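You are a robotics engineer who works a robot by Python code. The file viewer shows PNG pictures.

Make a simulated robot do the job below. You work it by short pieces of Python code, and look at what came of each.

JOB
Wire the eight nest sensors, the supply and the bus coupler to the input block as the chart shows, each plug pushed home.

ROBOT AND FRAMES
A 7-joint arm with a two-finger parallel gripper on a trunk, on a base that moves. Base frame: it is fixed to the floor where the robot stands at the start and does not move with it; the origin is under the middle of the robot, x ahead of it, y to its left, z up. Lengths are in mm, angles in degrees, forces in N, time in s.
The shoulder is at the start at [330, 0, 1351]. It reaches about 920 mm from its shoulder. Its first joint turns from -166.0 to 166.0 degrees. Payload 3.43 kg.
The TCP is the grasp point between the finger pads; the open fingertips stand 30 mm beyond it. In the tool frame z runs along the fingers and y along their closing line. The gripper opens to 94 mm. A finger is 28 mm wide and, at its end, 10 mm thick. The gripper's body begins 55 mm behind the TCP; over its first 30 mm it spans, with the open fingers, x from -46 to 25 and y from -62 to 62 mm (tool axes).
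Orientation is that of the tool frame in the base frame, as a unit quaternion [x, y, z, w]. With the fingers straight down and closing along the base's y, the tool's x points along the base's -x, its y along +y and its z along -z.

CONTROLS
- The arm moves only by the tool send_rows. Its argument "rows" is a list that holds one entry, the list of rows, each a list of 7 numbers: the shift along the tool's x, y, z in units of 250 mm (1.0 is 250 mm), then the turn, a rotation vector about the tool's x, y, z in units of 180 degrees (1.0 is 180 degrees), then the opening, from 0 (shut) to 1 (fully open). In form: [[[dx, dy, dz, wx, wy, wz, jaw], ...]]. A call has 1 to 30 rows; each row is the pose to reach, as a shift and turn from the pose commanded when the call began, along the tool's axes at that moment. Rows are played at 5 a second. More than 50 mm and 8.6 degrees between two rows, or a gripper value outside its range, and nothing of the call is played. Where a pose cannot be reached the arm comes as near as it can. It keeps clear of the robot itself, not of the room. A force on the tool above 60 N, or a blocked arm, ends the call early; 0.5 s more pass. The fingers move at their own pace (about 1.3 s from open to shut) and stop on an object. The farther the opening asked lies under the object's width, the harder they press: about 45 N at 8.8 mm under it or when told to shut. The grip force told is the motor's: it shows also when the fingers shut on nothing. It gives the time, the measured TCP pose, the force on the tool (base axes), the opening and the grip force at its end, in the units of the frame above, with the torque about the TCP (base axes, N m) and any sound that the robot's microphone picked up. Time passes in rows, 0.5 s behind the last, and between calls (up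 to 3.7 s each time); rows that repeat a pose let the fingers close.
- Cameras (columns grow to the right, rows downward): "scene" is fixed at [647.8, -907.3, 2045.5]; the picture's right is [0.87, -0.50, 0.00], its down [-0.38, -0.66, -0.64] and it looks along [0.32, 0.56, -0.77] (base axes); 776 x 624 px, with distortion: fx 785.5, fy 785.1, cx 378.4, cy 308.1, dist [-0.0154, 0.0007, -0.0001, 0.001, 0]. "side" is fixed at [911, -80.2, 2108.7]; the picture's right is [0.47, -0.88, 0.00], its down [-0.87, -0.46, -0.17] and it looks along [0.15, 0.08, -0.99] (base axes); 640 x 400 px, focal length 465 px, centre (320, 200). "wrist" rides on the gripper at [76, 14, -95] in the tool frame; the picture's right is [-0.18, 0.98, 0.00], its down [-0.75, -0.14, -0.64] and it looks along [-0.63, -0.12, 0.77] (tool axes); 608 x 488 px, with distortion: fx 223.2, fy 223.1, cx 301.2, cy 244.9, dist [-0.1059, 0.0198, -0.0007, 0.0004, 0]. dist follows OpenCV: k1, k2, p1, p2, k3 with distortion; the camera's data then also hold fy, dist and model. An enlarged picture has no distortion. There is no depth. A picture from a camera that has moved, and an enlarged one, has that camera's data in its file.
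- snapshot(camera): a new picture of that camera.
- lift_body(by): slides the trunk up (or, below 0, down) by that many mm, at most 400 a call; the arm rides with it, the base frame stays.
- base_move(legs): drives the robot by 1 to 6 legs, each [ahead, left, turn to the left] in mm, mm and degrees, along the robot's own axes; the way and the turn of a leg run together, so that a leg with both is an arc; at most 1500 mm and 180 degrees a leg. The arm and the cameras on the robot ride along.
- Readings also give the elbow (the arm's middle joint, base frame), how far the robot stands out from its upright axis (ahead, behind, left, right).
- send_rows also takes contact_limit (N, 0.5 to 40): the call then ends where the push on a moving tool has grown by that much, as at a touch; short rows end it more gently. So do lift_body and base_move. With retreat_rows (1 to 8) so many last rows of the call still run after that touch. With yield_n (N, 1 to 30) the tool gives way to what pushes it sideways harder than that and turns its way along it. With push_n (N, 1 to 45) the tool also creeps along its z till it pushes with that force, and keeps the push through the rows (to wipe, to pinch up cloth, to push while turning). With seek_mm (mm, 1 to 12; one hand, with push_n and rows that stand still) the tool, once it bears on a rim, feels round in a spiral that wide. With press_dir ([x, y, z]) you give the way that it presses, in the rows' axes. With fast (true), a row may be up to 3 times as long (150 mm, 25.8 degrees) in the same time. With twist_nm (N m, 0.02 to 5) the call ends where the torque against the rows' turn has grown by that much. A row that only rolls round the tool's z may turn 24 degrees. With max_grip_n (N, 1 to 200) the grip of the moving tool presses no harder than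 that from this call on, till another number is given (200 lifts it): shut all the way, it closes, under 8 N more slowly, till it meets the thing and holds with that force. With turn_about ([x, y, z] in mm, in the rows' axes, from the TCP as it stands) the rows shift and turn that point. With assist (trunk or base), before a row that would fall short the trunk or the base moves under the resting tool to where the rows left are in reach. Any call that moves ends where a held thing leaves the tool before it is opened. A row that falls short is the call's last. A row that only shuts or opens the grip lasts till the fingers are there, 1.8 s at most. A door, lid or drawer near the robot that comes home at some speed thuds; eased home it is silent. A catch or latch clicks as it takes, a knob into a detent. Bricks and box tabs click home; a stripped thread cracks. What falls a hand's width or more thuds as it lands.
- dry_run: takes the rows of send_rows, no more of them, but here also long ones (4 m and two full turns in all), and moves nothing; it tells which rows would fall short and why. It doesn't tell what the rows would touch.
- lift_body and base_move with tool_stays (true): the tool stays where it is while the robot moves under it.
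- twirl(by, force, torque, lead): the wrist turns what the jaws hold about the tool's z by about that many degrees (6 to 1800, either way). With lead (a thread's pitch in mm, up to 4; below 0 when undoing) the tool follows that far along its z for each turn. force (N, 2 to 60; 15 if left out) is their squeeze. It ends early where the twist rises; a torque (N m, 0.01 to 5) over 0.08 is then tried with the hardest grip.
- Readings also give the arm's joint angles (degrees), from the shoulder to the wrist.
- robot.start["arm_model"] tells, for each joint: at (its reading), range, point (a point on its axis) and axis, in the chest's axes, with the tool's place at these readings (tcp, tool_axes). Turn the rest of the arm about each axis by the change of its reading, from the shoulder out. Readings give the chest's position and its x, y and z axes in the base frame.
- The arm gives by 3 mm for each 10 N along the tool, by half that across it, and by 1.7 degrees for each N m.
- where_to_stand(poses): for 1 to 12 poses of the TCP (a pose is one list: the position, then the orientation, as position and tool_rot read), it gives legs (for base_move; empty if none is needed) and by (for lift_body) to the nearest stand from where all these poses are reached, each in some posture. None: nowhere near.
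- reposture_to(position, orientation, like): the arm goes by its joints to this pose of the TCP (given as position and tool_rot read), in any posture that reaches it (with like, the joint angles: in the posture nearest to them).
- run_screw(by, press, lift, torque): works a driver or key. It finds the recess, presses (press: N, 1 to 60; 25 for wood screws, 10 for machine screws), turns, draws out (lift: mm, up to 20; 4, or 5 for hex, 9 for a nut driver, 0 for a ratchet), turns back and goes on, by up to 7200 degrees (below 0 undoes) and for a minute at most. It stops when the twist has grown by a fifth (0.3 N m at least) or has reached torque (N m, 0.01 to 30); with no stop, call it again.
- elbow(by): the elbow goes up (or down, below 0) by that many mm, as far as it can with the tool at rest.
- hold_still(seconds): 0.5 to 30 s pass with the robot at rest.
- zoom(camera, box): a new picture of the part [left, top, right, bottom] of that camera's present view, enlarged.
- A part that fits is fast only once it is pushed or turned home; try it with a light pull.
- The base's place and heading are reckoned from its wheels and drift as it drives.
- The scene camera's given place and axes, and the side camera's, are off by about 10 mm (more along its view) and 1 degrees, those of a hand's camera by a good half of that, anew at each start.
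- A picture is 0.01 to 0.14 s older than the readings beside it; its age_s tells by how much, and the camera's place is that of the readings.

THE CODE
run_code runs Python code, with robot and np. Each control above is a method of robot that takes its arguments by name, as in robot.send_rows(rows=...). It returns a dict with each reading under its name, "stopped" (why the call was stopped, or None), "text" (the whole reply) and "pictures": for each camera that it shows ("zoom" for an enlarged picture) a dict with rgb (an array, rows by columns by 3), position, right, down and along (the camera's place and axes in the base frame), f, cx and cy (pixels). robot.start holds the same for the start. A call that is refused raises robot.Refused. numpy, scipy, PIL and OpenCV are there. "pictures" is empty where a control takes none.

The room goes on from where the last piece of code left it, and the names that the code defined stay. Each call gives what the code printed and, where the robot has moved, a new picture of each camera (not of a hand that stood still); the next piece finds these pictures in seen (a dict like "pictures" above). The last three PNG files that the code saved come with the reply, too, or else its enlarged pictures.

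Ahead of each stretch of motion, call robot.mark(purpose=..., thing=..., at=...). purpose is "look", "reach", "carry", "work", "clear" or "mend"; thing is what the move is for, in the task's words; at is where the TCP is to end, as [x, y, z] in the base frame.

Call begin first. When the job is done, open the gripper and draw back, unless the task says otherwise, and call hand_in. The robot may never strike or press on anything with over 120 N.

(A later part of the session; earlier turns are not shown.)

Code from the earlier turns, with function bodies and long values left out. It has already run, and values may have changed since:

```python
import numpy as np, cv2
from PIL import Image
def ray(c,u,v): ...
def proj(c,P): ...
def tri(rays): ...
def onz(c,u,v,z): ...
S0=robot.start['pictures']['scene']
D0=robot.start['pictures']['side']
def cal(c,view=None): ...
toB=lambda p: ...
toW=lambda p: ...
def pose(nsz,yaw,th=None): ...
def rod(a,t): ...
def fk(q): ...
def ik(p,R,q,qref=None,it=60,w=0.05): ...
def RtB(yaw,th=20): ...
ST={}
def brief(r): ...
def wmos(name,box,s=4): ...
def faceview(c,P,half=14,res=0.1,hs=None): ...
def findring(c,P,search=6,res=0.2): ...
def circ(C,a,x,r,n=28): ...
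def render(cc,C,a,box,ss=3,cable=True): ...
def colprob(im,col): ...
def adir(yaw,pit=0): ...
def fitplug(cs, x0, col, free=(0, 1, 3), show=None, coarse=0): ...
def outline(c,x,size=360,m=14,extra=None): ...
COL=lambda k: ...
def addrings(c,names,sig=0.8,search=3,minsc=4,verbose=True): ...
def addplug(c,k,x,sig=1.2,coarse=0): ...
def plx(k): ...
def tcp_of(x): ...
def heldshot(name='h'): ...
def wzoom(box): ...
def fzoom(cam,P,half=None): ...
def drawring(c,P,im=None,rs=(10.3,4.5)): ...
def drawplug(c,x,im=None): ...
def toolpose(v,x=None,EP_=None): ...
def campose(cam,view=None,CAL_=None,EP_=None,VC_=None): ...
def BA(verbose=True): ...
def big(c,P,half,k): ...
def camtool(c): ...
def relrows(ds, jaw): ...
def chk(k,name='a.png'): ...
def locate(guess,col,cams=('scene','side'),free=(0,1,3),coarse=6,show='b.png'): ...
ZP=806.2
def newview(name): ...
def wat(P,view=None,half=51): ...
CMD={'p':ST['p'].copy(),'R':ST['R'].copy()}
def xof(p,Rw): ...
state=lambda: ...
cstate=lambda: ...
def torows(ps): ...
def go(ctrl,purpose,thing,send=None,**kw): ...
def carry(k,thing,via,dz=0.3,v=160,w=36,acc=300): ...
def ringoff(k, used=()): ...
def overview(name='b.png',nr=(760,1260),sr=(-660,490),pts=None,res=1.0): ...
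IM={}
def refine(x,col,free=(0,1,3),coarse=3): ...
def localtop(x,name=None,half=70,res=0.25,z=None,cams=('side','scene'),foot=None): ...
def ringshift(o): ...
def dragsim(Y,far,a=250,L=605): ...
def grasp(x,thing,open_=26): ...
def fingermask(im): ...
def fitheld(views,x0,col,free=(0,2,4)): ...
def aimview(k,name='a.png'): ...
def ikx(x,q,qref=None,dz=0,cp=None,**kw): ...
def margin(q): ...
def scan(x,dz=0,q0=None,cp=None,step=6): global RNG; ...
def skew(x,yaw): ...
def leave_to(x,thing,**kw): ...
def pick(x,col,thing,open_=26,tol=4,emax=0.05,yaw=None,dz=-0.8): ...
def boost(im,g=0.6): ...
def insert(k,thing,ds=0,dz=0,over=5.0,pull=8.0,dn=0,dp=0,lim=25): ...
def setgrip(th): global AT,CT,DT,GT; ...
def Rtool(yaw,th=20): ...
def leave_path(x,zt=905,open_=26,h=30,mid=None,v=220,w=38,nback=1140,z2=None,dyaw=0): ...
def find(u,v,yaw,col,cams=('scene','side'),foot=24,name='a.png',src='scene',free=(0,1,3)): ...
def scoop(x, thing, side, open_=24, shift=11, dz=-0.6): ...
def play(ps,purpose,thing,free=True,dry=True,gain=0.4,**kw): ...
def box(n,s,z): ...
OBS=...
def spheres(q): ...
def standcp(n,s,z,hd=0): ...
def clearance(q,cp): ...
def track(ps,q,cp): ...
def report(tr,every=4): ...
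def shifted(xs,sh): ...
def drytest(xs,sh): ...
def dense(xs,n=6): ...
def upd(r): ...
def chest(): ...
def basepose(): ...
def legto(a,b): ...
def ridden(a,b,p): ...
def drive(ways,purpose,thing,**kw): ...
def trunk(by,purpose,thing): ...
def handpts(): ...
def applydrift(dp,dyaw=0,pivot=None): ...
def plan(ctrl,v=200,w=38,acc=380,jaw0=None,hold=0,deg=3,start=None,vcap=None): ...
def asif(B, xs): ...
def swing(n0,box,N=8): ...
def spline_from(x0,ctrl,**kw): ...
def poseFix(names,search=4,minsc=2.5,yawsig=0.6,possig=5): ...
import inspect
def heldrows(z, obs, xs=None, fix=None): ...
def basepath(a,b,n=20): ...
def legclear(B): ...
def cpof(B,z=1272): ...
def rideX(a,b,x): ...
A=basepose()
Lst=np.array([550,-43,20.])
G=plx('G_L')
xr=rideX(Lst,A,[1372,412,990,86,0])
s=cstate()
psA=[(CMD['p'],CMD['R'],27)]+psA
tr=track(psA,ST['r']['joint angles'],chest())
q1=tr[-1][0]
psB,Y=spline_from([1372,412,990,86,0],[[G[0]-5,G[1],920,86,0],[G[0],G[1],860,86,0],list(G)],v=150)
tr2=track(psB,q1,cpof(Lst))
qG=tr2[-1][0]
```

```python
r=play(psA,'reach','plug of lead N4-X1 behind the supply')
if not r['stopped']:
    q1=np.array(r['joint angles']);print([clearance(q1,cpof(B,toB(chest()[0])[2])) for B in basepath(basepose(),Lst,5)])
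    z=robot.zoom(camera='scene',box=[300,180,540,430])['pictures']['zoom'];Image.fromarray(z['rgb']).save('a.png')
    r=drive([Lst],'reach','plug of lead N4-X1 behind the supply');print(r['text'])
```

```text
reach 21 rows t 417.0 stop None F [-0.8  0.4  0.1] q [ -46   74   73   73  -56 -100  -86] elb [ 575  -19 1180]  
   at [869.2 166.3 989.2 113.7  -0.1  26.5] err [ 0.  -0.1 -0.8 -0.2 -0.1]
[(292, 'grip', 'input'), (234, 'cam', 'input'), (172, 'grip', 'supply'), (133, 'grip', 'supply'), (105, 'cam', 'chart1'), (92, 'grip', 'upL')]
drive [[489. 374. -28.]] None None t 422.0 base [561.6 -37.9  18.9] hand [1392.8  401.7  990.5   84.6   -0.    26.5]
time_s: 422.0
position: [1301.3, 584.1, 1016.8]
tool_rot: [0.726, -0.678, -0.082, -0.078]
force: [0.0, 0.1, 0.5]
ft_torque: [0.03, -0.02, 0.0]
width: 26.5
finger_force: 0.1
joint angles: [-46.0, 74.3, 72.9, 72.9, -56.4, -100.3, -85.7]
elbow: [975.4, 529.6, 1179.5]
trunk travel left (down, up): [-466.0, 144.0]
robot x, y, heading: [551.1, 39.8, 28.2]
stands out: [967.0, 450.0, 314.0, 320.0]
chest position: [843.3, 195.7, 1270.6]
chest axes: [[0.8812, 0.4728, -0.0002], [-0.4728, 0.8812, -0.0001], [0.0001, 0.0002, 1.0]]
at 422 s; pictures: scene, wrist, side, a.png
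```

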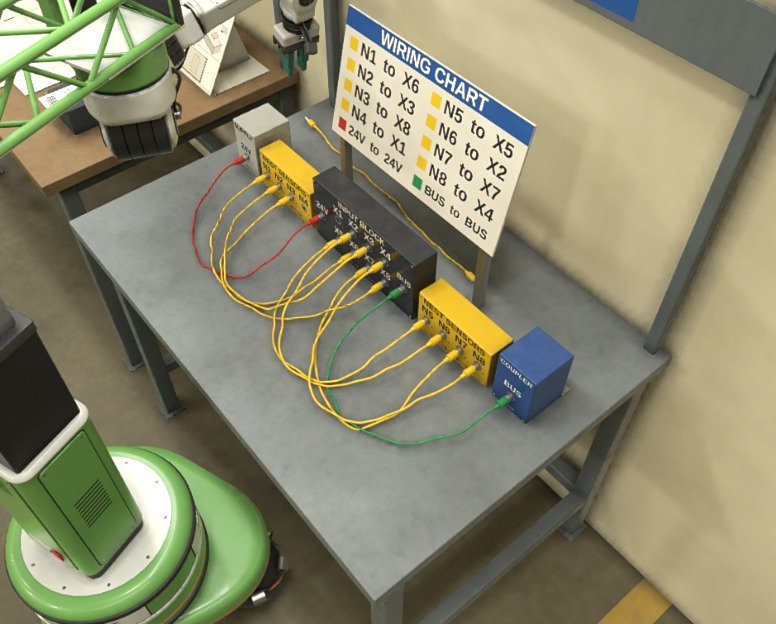

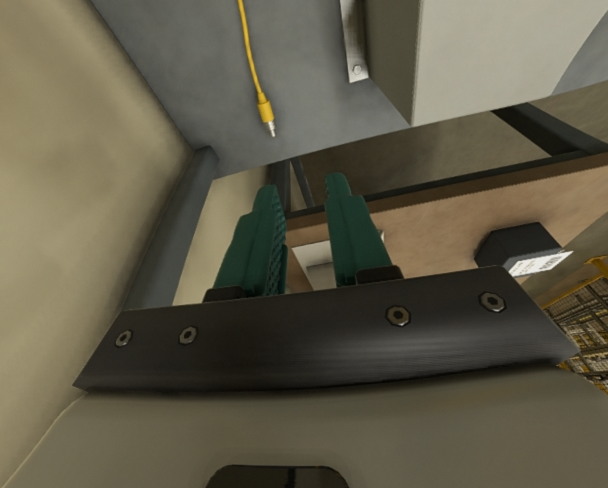

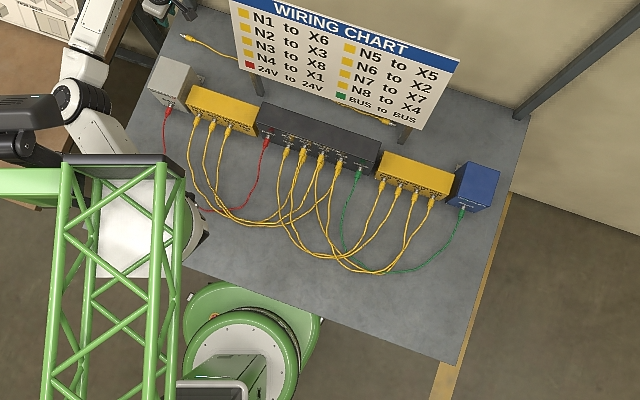

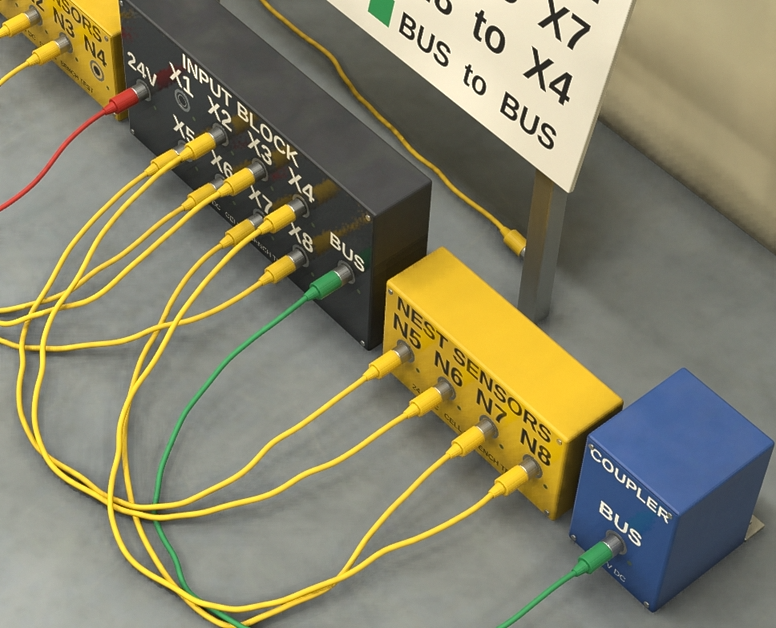

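```python
Gf,cs=locate(list(G[:4]),'y',coarse=3,show=None)
w=dict(seen['wrist']);w['cam']='wrist'
zc=wzoom([240,75,300,145]);cc=cal(zc)
m=colprob(zc['rgb'],'y')>0.5
from scipy import ndimage as ndi
dt=ndi.distance_transform_edt(m);v,u=np.nonzero(dt>0.8*dt.max());g=toB(onz(cc,u.mean(),v.mean(),ZP))+21*toB(adir(86));print('guess',g)
Gw,e=refine([g[0],g[1],ZP,86,0],'y')
c=fzoom('scene',ST['p']);cb=big(c,ST['p'],160,1.5);im=cb['rgb'].copy()
for p in proj(cal(cb),handpts()): cv2.circle(im,tuple(np.round(p).astype(int)),3,(255,0,255),1)
Image.fromarray(np.hstack([IM['pre'][:480],im[:480]])).save('a.png');print(Gf,Gw,Gf-Gw)
```

```text
plug [1423.2  418.5  806.    85.9    0. ] 0.0158
guess [1433.   410.   806.2]
refined [1433.3  410.9  806.2   85.3    0. ] moved [ 0.3  0.9  0.  -0.7] cost 0.0068
[1423.2  418.5  806.    85.9    0. ] [1433.3  410.9  806.2   85.3    0. ] [-10.1   7.6  -0.2   0.6   0. ]
at 422 s; pictures: a.png
```

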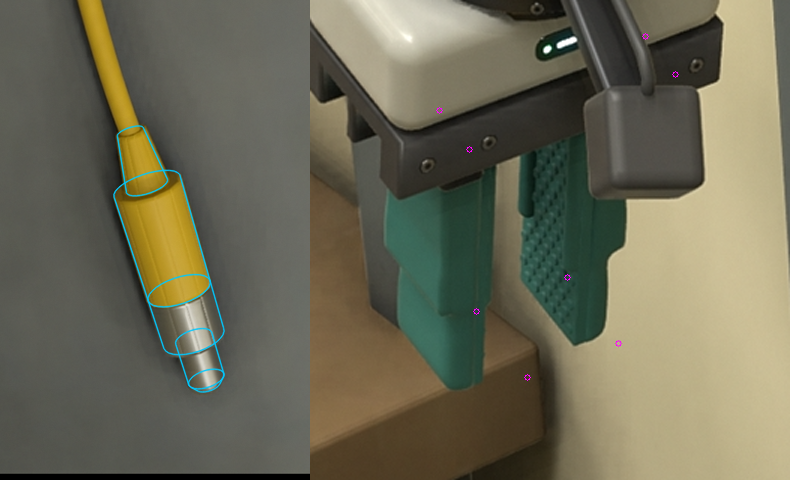

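```python
applydrift(toW(np.r_[(Gf-Gw)[:2],0]),0.6,pivot=toW(Gw[:3]));print(state(),basepose())
ps,Y=plan([[Gf[0]-14,Gf[1]-3,930,86,0,26],[Gf[0],Gf[1],880,86,0,26],[Gf[0],Gf[1],ZP+30,85.9,0,26]],v=170,jaw0=26)
report(track(ps,ST['r']['joint angles'],chest()),4)
r=play(ps,'reach','plug of lead N4-X1 behind the supply')
xG=pick(Gf,'y','plug of lead N4-X1 behind the supply',dz=-0.4)
z=wzoom([255,170,357,252]);Image.fromarray(np.hstack([IM['pre'],z['rgb'][:486,170:430],drawplug(z,state())[:486,170:430]])).save('a.png');print(state())
```

```text
[1382.8  408.9  990.5   85.2   -0.    26.5] [556.2 -39.4  19.5]
   0 [ -46   74   73   72  -56 -100  -85] m 15 e 0.0 (80, 'grip', 'upL')
   4 [-38  68  75  55 -51 -87 -81] m 28 e 0.0 (45, 'grip', 'upL')
   7 [-36  66  75  49 -49 -82 -79] m 33 e 0.0 (41, 'grip', 'upL')
   min margin 15 max e 0.0 min clear (41, 'grip', 'upL')
reach 8 rows t 424.0 stop None F [-0.6  0.1 -0.3] q [-36  65  74  49 -49 -82 -79] elb [1084  330 1121]  
   at [1423.3  419.3  836.5   85.7   -0.    26.5] err [ 0.1  0.8  0.3 -0.2 -0. ]
refined [1423.2  418.7  806.    86.     0. ] moved [0.  0.2 0.  0. ] cost 0.0137
reach 7 rows t 426.2 stop None F [-0.5 -0.   1.5] q [-34  63  74  45 -47 -79 -78] elb [1090  319 1112]  
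   at [1423.   416.4  806.4   86.1   -0.1   13.5] err [-0.1 -1.6  0.8  0.2 -0.1]
[1423.1  417.5  805.8   86.    -0.    13.5]
at 426 s; pictures: scene, wrist, side, a.png
```

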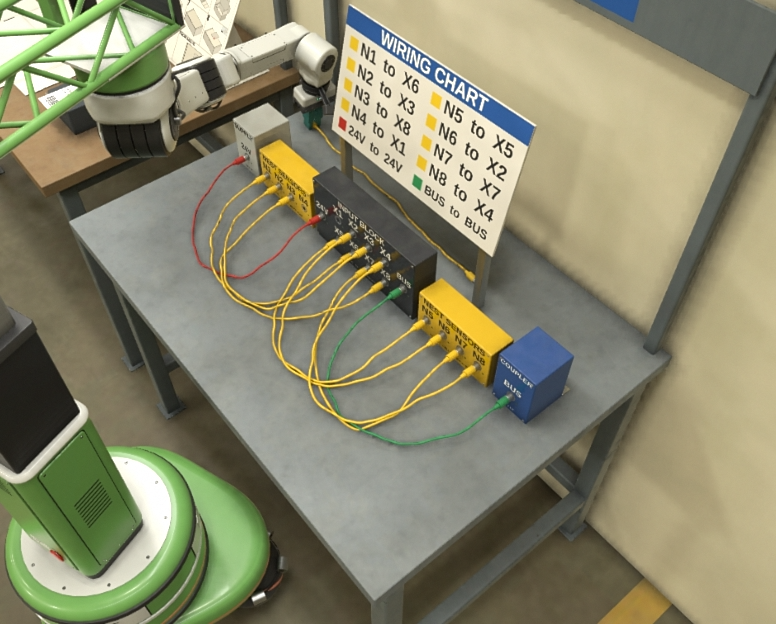

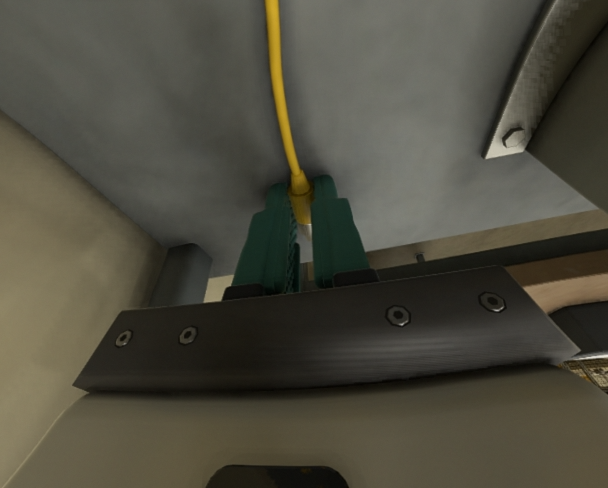

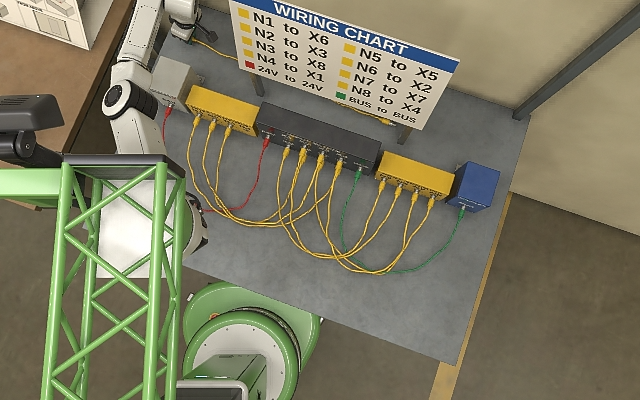

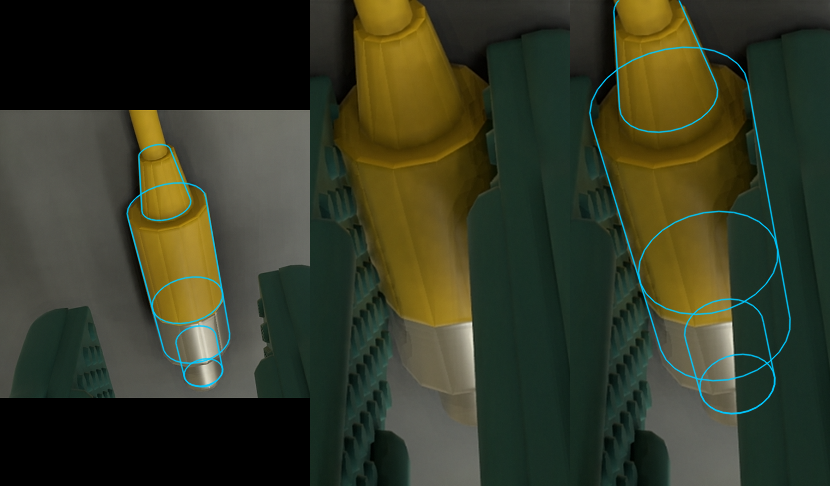

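```python
c1=[[1421,418,880,86,0,0],[1415,420,1050,77,22,0],[1412,425,1280,43,52,0],[1412,428,1435,25,59,0]]
ps,Y=plan(c1,v=165,w=34,acc=260,jaw0=0,hold=1,vcap=lambda d:165 if d[2]<1300 else max(50,165-(d[2]-1300)*0.9));print(len(ps))
report(track(ps,ST['r']['joint angles'],chest()),5)
r=play(ps,'carry','lead N4-X1 out from behind the chart')
z1=robot.zoom(camera='scene',box=[250,40,430,230])['pictures']['zoom'];z2=robot.zoom(camera='side',box=[150,0,310,120])['pictures']['zoom']
Image.fromarray(z1['rgb']).save('a.png');Image.fromarray(z2['rgb']).save('b.png')
```

```text
25
   0 [-34  63  74  45 -47 -79 -78] m 36 e 0.0 (42, 'grip', 'upL')
   5 [-42  73  77  69 -46 -93 -84] m 22 e 0.0 (61, 'grip', 'upL')
   10 [-50  87  78  94 -42 -97 -80] m 18 e 0.0 (54, 'wrist', 'chart5')
   15 [-62  96  68 105 -45 -81 -63] m 28 e 0.0 (126, 'grip', 'panel')
   20 [-67  99  59 100 -56 -67 -45] m 25 e 0.0 (137, 'grip', 'panel')
   24 [-67  99  57  97 -60 -64 -40] m 25 e 0.0 (141, 'grip', 'panel')
   min margin 17 max e 0.0 min clear (42, 'grip', 'upL')
carry 25 rows t 431.5 stop None F [-0.6  0.5 -0.1] q [-52  81  34  99 -44 -84 -23] elb [ 994  416 1240]  
   at [1411.9  427.3 1434.4   25.1   59.1   13.5] err [-0.1 -0.7 -0.6  0.1  0.1]
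at 433 s; pictures: scene, wrist, side, a.png, b.png
```

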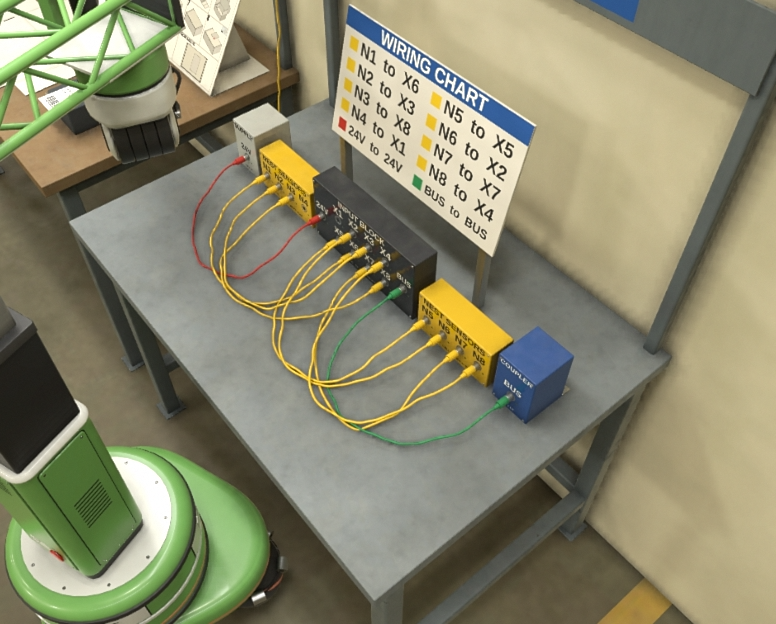

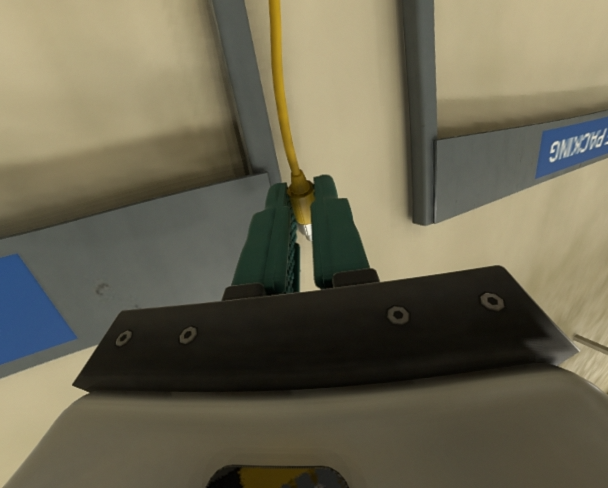

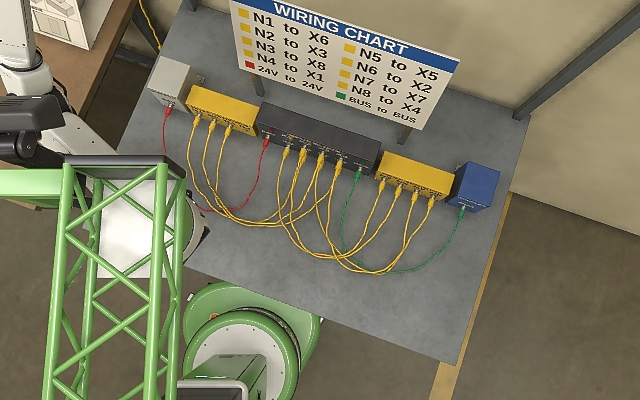

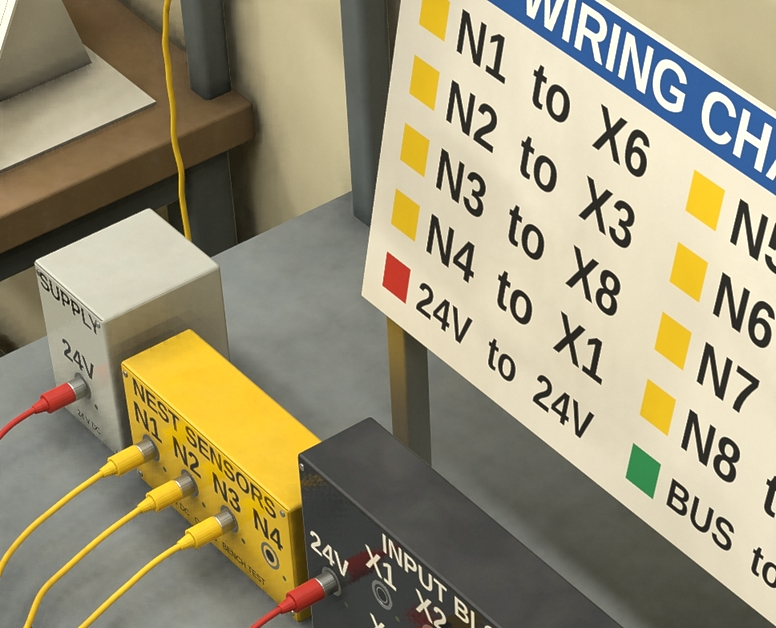

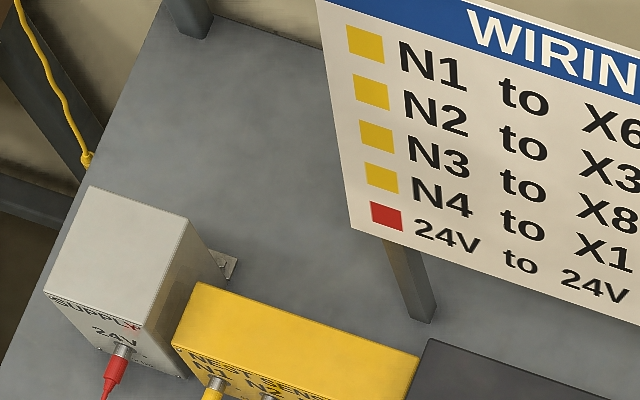

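```python
zs=[robot.zoom(camera='side',box=[135,25,199,65])['pictures']['zoom'] for i in range(2)]
Image.fromarray(np.hstack([z['rgb'] for z in zs])).save('a.png')
z2=robot.zoom(camera='side',box=[110,0,206,60])['pictures']['zoom'];z2['cam']='side'
z1=robot.zoom(camera='scene',box=[225,0,355,125])['pictures']['zoom'];z1['cam']='scene'
Image.fromarray(z1['rgb']).save('b.png')
c=dict(D0);c['cam']='side'
for zz in(760,780,800,820,850):print(zz,toB(onz(cal(c),171.8,40,zz)))
c=dict(S0);c['cam']='scene'
for zz in(880,900,920,950):print(zz,toB(onz(cal(c),279.5,112,zz)))
```

```text
760 [1416.1  470.3  760. ]
780 [1408.4  460.2  780. ]
800 [1400.7  450.   800. ]
820 [1392.9  439.8  820. ]
850 [1381.3  424.5  850. ]
880 [1333.7  404.6  880. ]
900 [1319.7  380.8  900. ]
920 [1305.7  357.   920. ]
950 [1284.7  321.3  950. ]
at 434 s; pictures: a.png, b.png
```

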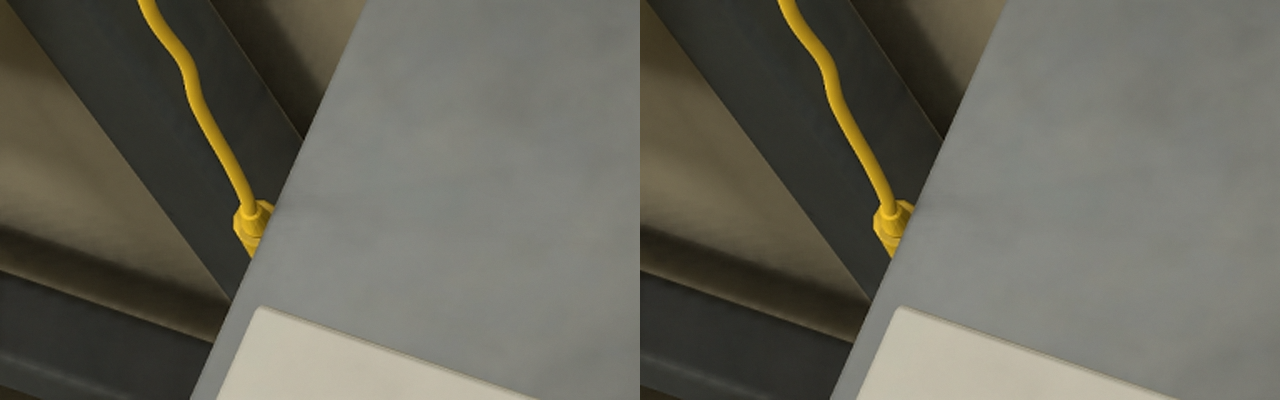

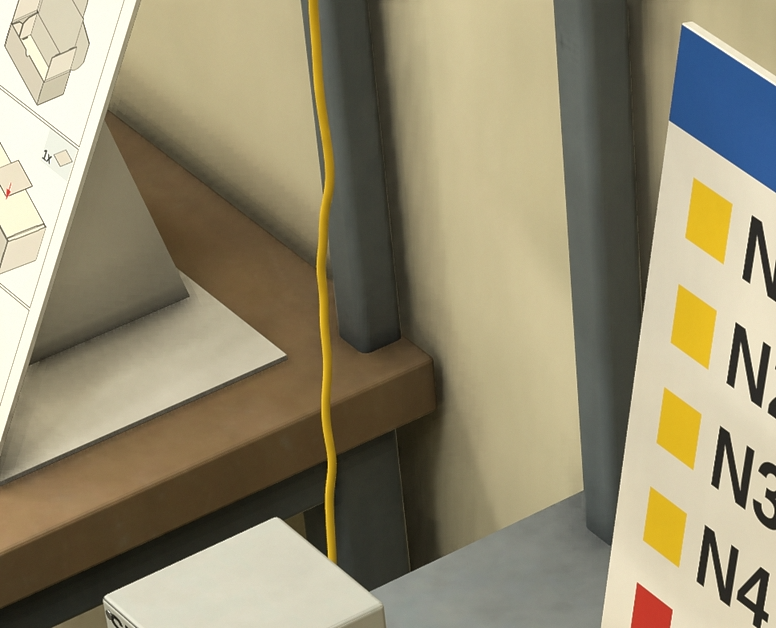

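```python
zc=zs[0];zc['cam']='side';cc=cal(zc)
print('edge',[toB(onz(cc,u,v,799)) for u,v in((366,0),(191,399))])
c1_=cal(z1);pl=[ray(c1_,u,v) for u,v in((323,320),(331,555))]
P0=c1_['position'];nn=np.cross(onz(c1_,323,320,900)-P0,onz(c1_,331,555,900)-P0)
for u,v in((250,212),(148,0)):
    d=onz(cc,u,v,800)-cc['position'];t=((P0-cc['position'])@nn)/(d@nn);print('cable',toB(cc['position']+t*d))
A=basepose();T2s=np.array([307,-232,40.]);xt=[1420,465,1640,25,62]
for B in basepath(A,T2s,8): print(np.round(B),legclear(B),np.round(rideX(A,B,xt)))
```

```text
edge [array([1446.6,  470.1,  799. ]), array([1308.2,  469.9,  799. ])]
cable [1373.8  481.9  789. ]
cable [1370.2  457.3  932.2]
[556. -40.  20.] 141 [1420.  465. 1640.   25.   62.]
[521. -59.  22.] 192 [1362.  484. 1640.   28.   62.]
[487. -79.  25.] 244 [1303.  501. 1640.   30.   62.]
[ 455. -101.   27.] 279 [1243.  515. 1640.   33.   62.]
[ 423. -125.   30.] 278 [1183.  526. 1640.   35.   62.]
[ 392. -150.   32.] 278 [1123.  534. 1640.   38.   62.]
[ 363. -176.   35.] 278 [1062.  540. 1640.   40.   62.]
[ 334. -203.   37.] 278 [1001.  543. 1640.   43.   62.]
[ 307. -232.   40.] 280 [ 940.  543. 1640.   45.   62.]
at 434 s; pictures: none, as the robot has not moved
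```

```python
c2=[[1400,480,1440,25,59,0],[1396,500,1480,25,60,0],[1395,490,1560,25,61,0],[1392,455,1645,25,62,0]]
ps,Y=plan(c2,v=62,w=20,acc=70,jaw0=0,hold=1);print(len(ps));print(np.round(Y[::3,:3]))
report(track(ps,ST['r']['joint angles'],chest()),6)
r=play(ps,'carry','lead N4-X1 up clear of the boxes')
def tips(N=6,box=(150,0,380,330)):
    out=[]
    for i in range(N):
        c=robot.snapshot(camera='scene')['pictures']['scene'];out.append(c['rgb'][box[1]:box[3],box[0]:box[2]])
    Image.fromarray(np.hstack(out)).save('a.png')
tips(5,(200,0,380,200))
```

```text
28
[[1412.  429. 1435.]
 [1407.  448. 1438.]
 [1400.  479. 1453.]
 [1397.  492. 1485.]
 [1396.  492. 1522.]
 [1395.  485. 1557.]
 [1394.  475. 1592.]
 [1393.  464. 1624.]
 [1392.  456. 1642.]]
   0 [-53  81  34  99 -44 -84 -23] m 31 e 0.0 (141, 'grip', 'panel')
   6 [-55  82  31  92 -48 -80 -16] m 35 e 0.0 (153, 'grip', 'panel')
   12 [-53  90  28  82 -50 -80 -12] m 34 e 0.0 (157, 'grip', 'panel')
   18 [-50  99  25  74 -51 -82 -11] m 25 e 0.0 (160, 'grip', 'panel')
   24 [-48 106  24  68 -52 -84 -11] m 18 e 0.0 (168, 'grip', 'panel')
   27 [-48 106  24  67 -52 -84 -11] m 18 e 0.0 (169, 'grip', 'panel')
   min margin 18 max e 0.0 min clear (141, 'grip', 'panel')
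carry 28 rows t 440.6 stop None F [ 0.   0.3 -0.2] q [-36 100   8  71 -33 -94  -2] elb [1067  362 1378]  
   at [1392.9  453.9 1645.7   25.    62.    13.5] err [ 0.9 -1.1  0.7 -0.  -0. ]
at 443 s; pictures: scene, wrist, side, a.png
```

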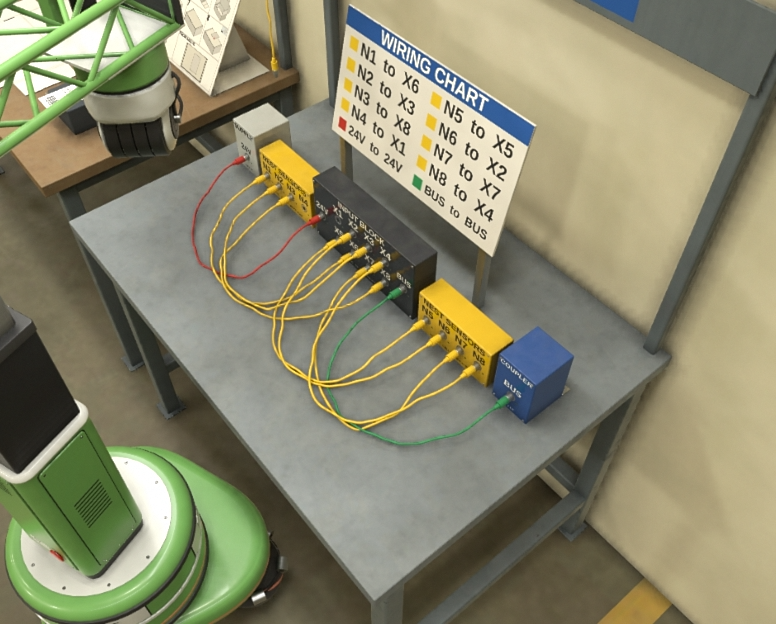

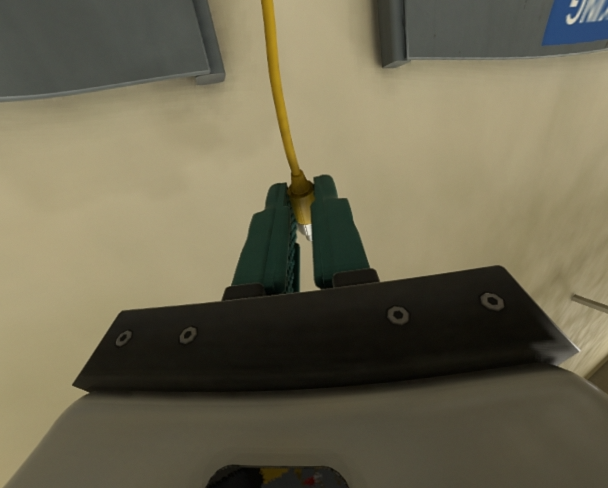

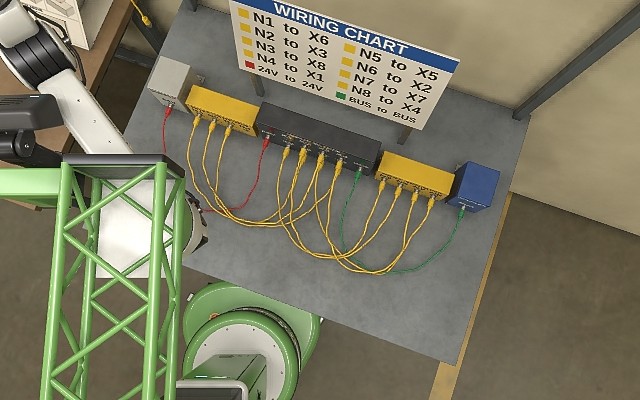

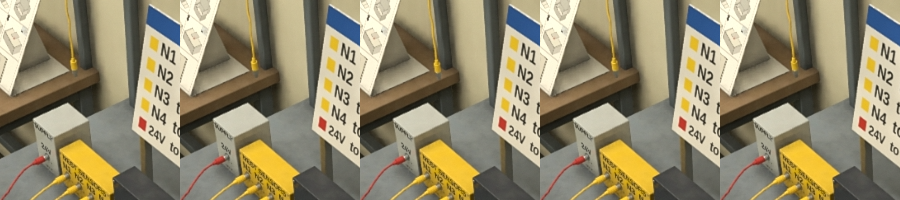

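```python
cs_=dict(S0);cs_['cam']='scene';cd_=dict(D0);cd_['cam']='side'
print('brown corner',toB(onz(cal(cs_),43,188,799)),toB(onz(cal(cd_),37,208,799)),'easel',toB(onz(cal(cs_),268,69,799)),toB(onz(cal(cs_),210,96,799)),'box',toB(onz(cal(cs_),113,118,799)))
A=basepose();T2s=np.array([305,-250,39.]);xt=state()[:5]
for B in basepath(A,T2s,4): print(np.round(B),legclear(B),np.round(rideX(A,B,xt)))
xe=rideX(A,T2s,xt)
p3,Y3=spline_from(xe,[[900,420,1620,(xe[3]+25)/2,60],[880,345,1505,25,56]],v=100);t3=track(p3,ST['r']['joint angles'],cpof(T2s));report(t3,6)
p4,Y4=spline_from(Y3[-1][:5],[[885,250,1440,20,52],[935,100,1270,12,38],[1030,10,1050,5,14],[1110,-10,920,0,0],[1145,-10,904,0,0],[1199,-10,904,0,0]],v=150);t4=track(p4,t3[-1][0],cpof(T2s));report(t4,5)
```

```text
brown corner [783.  618.4 799. ] [790.  617.5 799. ] easel [1478.1  684.3  799. ] [1286.7  679.2  799. ] box [1040.1  759.5  799. ]
[556. -40.  20.] 141 [1392.  455. 1645.   25.   62.]
[487. -84.  24.] 245 [1278.  479. 1645.   30.   62.]
[ 422. -134.   29.] 270 [1162.  495. 1645.   35.   62.]
[ 361. -190.   34.] 265 [1045.  500. 1645.   40.   62.]
[ 305. -250.   39.] 264 [ 929.  495. 1645.   44.   62.]
   0 [-37 100   7  72 -34 -95  -2] m 20 e 0.0 (603, 'grip', 'panel')
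   6 [ -38   90    4   93  -46 -108   -5] m 7 e 0.0 (593, 'elbow', 'supply')
   12 [ -38   81    2  107  -55 -115   -8] m 0 e 0.0 (560, 'elbow', 'supply')
   min margin 0 max e 0.0 min clear (560, 'elbow', 'supply')
   0 [ -38   81    2  108  -56 -115   -9] m 0 e 0.0 (559, 'elbow', 'supply')
   5 [ -42   76   15  126  -69 -115  -29] m 0 e 0.0 (555, 'elbow', 'supply')
   10 [ -38   72   31  138  -69 -115  -43] m 0 e 0.0 (488, 'grip', 'input')
   15 [ -30   63   50  137  -58 -114  -46] m 1 e 0.0 (372, 'grip', 'input')
   20 [ -24   56   65  122  -49 -107  -40] m 8 e 0.0 (241, 'grip', 'input')
   25 [-12  55  69  92 -47 -96 -28] m 19 e 0.0 (89, 'box', 'input')
   29 [ -1  59  64  72 -47 -89 -21] m 26 e 0.0 (27, 'grip', 'input')
   min margin 0 max e 0.0 min clear (27, 'grip', 'input')
at 443 s; pictures: none, as the robot has not moved
```

```python
r=drive([T2s],'carry','lead N4-X1 to the front of the bench',contact_limit=20);print(r['text'])
tips(5,(40,40,260,300))
```

```text
drive [[-323.  -61.   19.]] None None t 451.0 base [ 300.  -253.6   39.4] hand [ 916.1  493.7 1644.3   44.9   62.    13.5]
time_s: 451.0
position: [806.5, 593.6, 1636.0]
tool_rot: [-0.358, 0.708, 0.274, 0.544]
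force: [0.3, 0.7, 0.6]
ft_torque: [-0.02, -0.01, 0.02]
width: 13.5
finger_force: 45.0
joint angles: [-33.4, 99.5, 3.4, 71.8, -28.6, -95.8, 1.2]
elbow: [605.1, 389.3, 1370.0]
trunk travel left (down, up): [-466.0, 144.0]
robot x, y, heading: [330.4, -210.8, 48.0]
stands out: [952.0, 450.0, 316.0, 328.0]
chest position: [550.6, 32.7, 1271.3]
chest axes: [[0.6678, 0.7444, -0.0004], [-0.7444, 0.6678, 0.0], [0.0002, 0.0003, 1.0]]
at 452 s; pictures: scene, wrist, side, a.png
```

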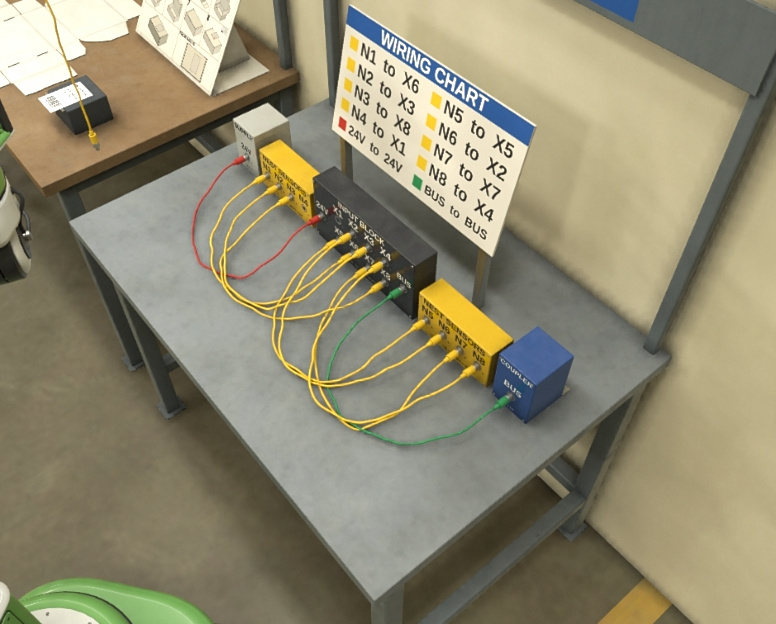

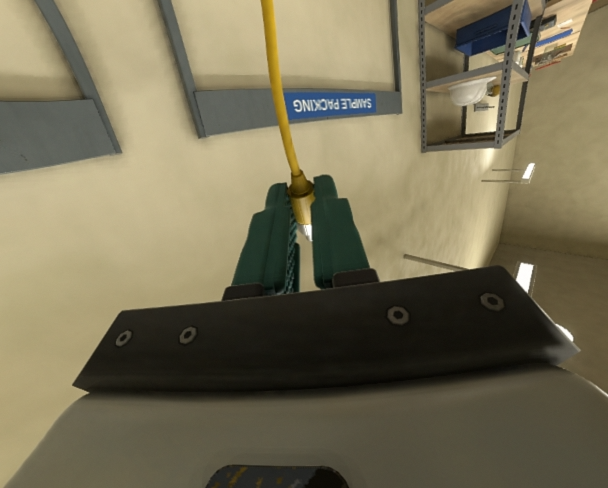

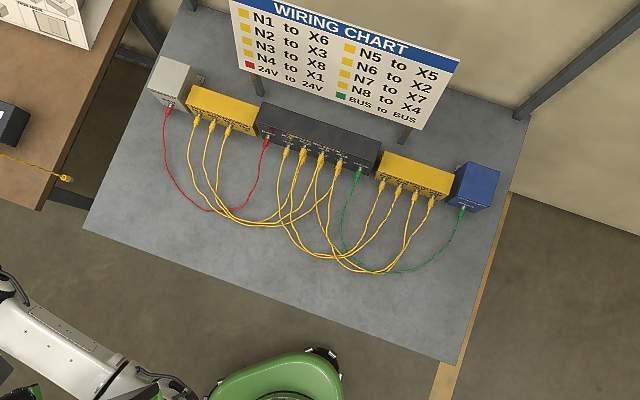

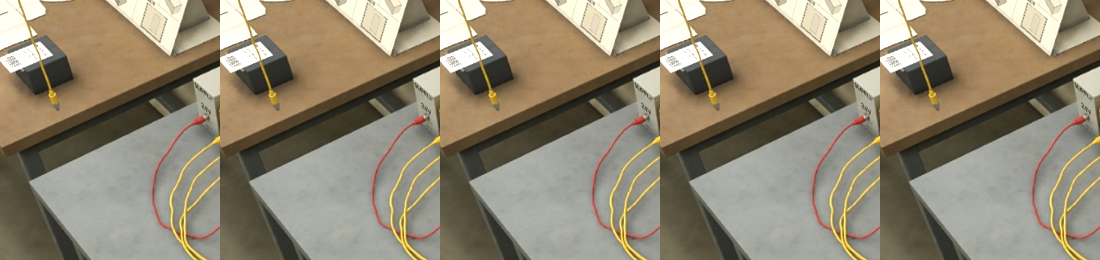

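```python
def hang(us,ud,N=3):
    out=[]
    for i in range(N):
        R_=[];ims=[]
        for cam,(u,v),(w,h) in(('scene',us,(65,52)),('side',ud,(54,34))):
            z=robot.zoom(camera=cam,box=[int(max(0,u-w)),int(v-h),int(max(0,u-w))+2*w,int(v+h)])['pictures']['zoom'];z['cam']=cam
            m=colprob(z['rgb'],'y')>0.5;dt=ndi.distance_transform_edt(m);vv,uu=np.nonzero(dt>0.8*dt.max());R_.append(ray(cal(z),uu.mean(),vv.mean()));ims.append(z['rgb'][:400])
        p,e=tri(R_);out.append(toB(p));print(toB(p),np.round(e,1))
    Image.fromarray(np.hstack(ims)).save('a.png');return np.mean(out,0)
hp=hang((94,141),(66,178));print(hp,hp-state()[:3])
overview('b.png',nr=(760,1260),sr=(-200,490))
```

```text
[896.9 466.3 983.1] [0. 0.]
[896.9 466.3 983.2] [0.1 0.1]
[896.9 466.3 983.1] [0.1 0.1]
[896.9 466.3 983.1] [ -19.1  -27.4 -661.2]
at 452 s; pictures: a.png, b.png
```

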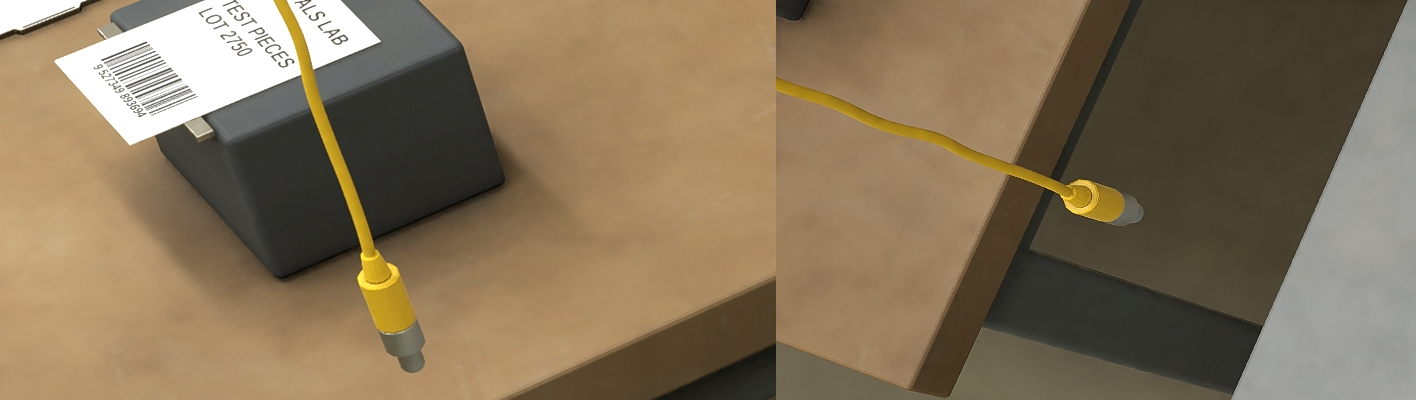

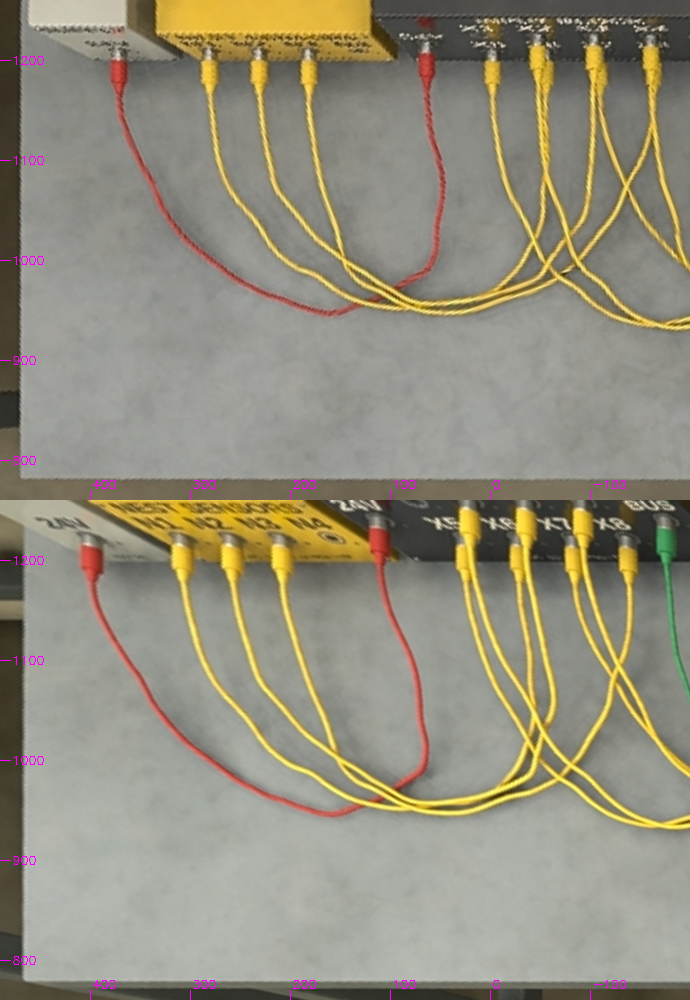

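```python
applydrift(toW([-2,-10,0]),0)
cA=[[910,440,1570,5,61,0],[908,352,1497,-40,60,0],[909,270,1455,-50,58,0],[909,195,1392,-55,54,0]]
psA,YA=plan(cA,v=80,w=30,acc=60,jaw0=0);print(len(psA));print(np.round(YA[::2,:5]))
tA=track(psA,ST['r']['joint angles'],chest());report(tA,5)
cB=[[918,75,1280,-60,38,0],[955,-45,1150,-45,18,0],[1045,-68,1030,-15,4,0],[1115,-20,925,0,0,0],[1145,-10,906,0,0,0]]
psB,YB=plan(cB,v=150,w=30,acc=200,jaw0=0,start=psA[-1][:2]);print(len(psB));tB=track(psB,tA[-1][0],chest());report(tB,3)
allp=psA[3::4]+[psA[-1]]+psB[1::2]+[psB[-1]]
print(robot.dry_run(rows=[torows(allp)])['text'])
```

```text
34
[[ 914.  483. 1643.   44.   62.]
 [ 914.  479. 1637.   41.   62.]
 [ 913.  471. 1624.   34.   62.]
 [ 912.  458. 1605.   24.   61.]
 [ 911.  442. 1584.   12.   61.]
 [ 910.  424. 1564.    0.   61.]
 [ 910.  404. 1544.  -11.   61.]
 [ 909.  381. 1525.  -21.   60.]
 [ 909.  356. 1507.  -30.   60.]
 [ 909.  330. 1489.  -38.   59.]
 [ 909.  303. 1472.  -44.   59.]
 [ 909.  275. 1454.  -48.   58.]
 [ 909.  249. 1435.  -51.   57.]
 [ 909.  227. 1418.  -53.   56.]
 [ 909.  211. 1406.  -54.   55.]
 [ 909.  201. 1397.  -55.   54.]
 [ 909.  196. 1393.  -55.   54.]]
   0 [-34  99   3  72 -29 -96   1] m 19 e 0.0 (614, 'grip', 'panel')
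   5 [-34  94  -3  72 -41 -97  11] m 18 e 0.0 (601, 'elbow', 'supply')
   10 [ -32   90  -11   65  -61 -105   28] m 10 e 0.0 (579, 'elbow', 'supply')
   15 [ -30   87  -10   57  -79 -115   39] m 0 e 0.1 (559, 'elbow', 'supply')
   20 [ -33   81    6   61 -102 -115   40] m 0 e 0.0 (539, 'elbow', 'supply')
   25 [ -31   74   10   75 -108 -115   36] m 0 e 0.0 (503, 'elbow', 'supply')
   30 [ -29   69   11   83 -108 -115   33] m 0 e 0.0 (484, 'elbow', 'supply')
   33 [ -29   68   11   84 -108 -115   33] m 0 e 0.0 (481, 'elbow', 'supply')
   min margin 0 max e 0.1 min clear (481, 'elbow', 'supply')
29
   0 [ -29   68   12   85 -108 -115   32] m 0 e 0.0 (480, 'elbow', 'supply')
   3 [ -29   64   15   93 -107 -115   30] m 0 e 0.0 (470, 'elbow', 'supply')
   6 [ -27   59   21  106 -101 -115   25] m 0 e 0.0 (455, 'grip', 'chart5')
   9 [ -25   55   28  116  -92 -115   18] m 0 e 0.0 (417, 'grip', 'input')
   12 [ -22   53   37  123  -80 -115    7] m 0 e 0.0 (368, 'grip', 'input')
   15 [ -18   52   47  124  -67 -115   -4] m 0 e 0.0 (314, 'grip', 'input')
   18 [ -14   51   54  118  -55 -114  -13] m 1 e 0.0 (250, 'grip', 'input')
   21 [ -11   49   57  107  -45 -111  -18] m 4 e 0.0 (179, 'box', 'input')
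   24 [  -8   48   57   94  -39 -104  -19] m 11 e 0.0 (103, 'box', 'input')
   27 [ -5  49  56  86 -38 -99 -17] m 16 e 0.0 (66, 'box', 'input')
   28 [ -5  49  56  85 -38 -99 -17] m 16 e 0.0 (63, 'box', 'input')
   min margin 0 max e 0.0 min clear (63, 'box', 'input')
every row is in reach
at 452 s; pictures: scene, wrist, side
```

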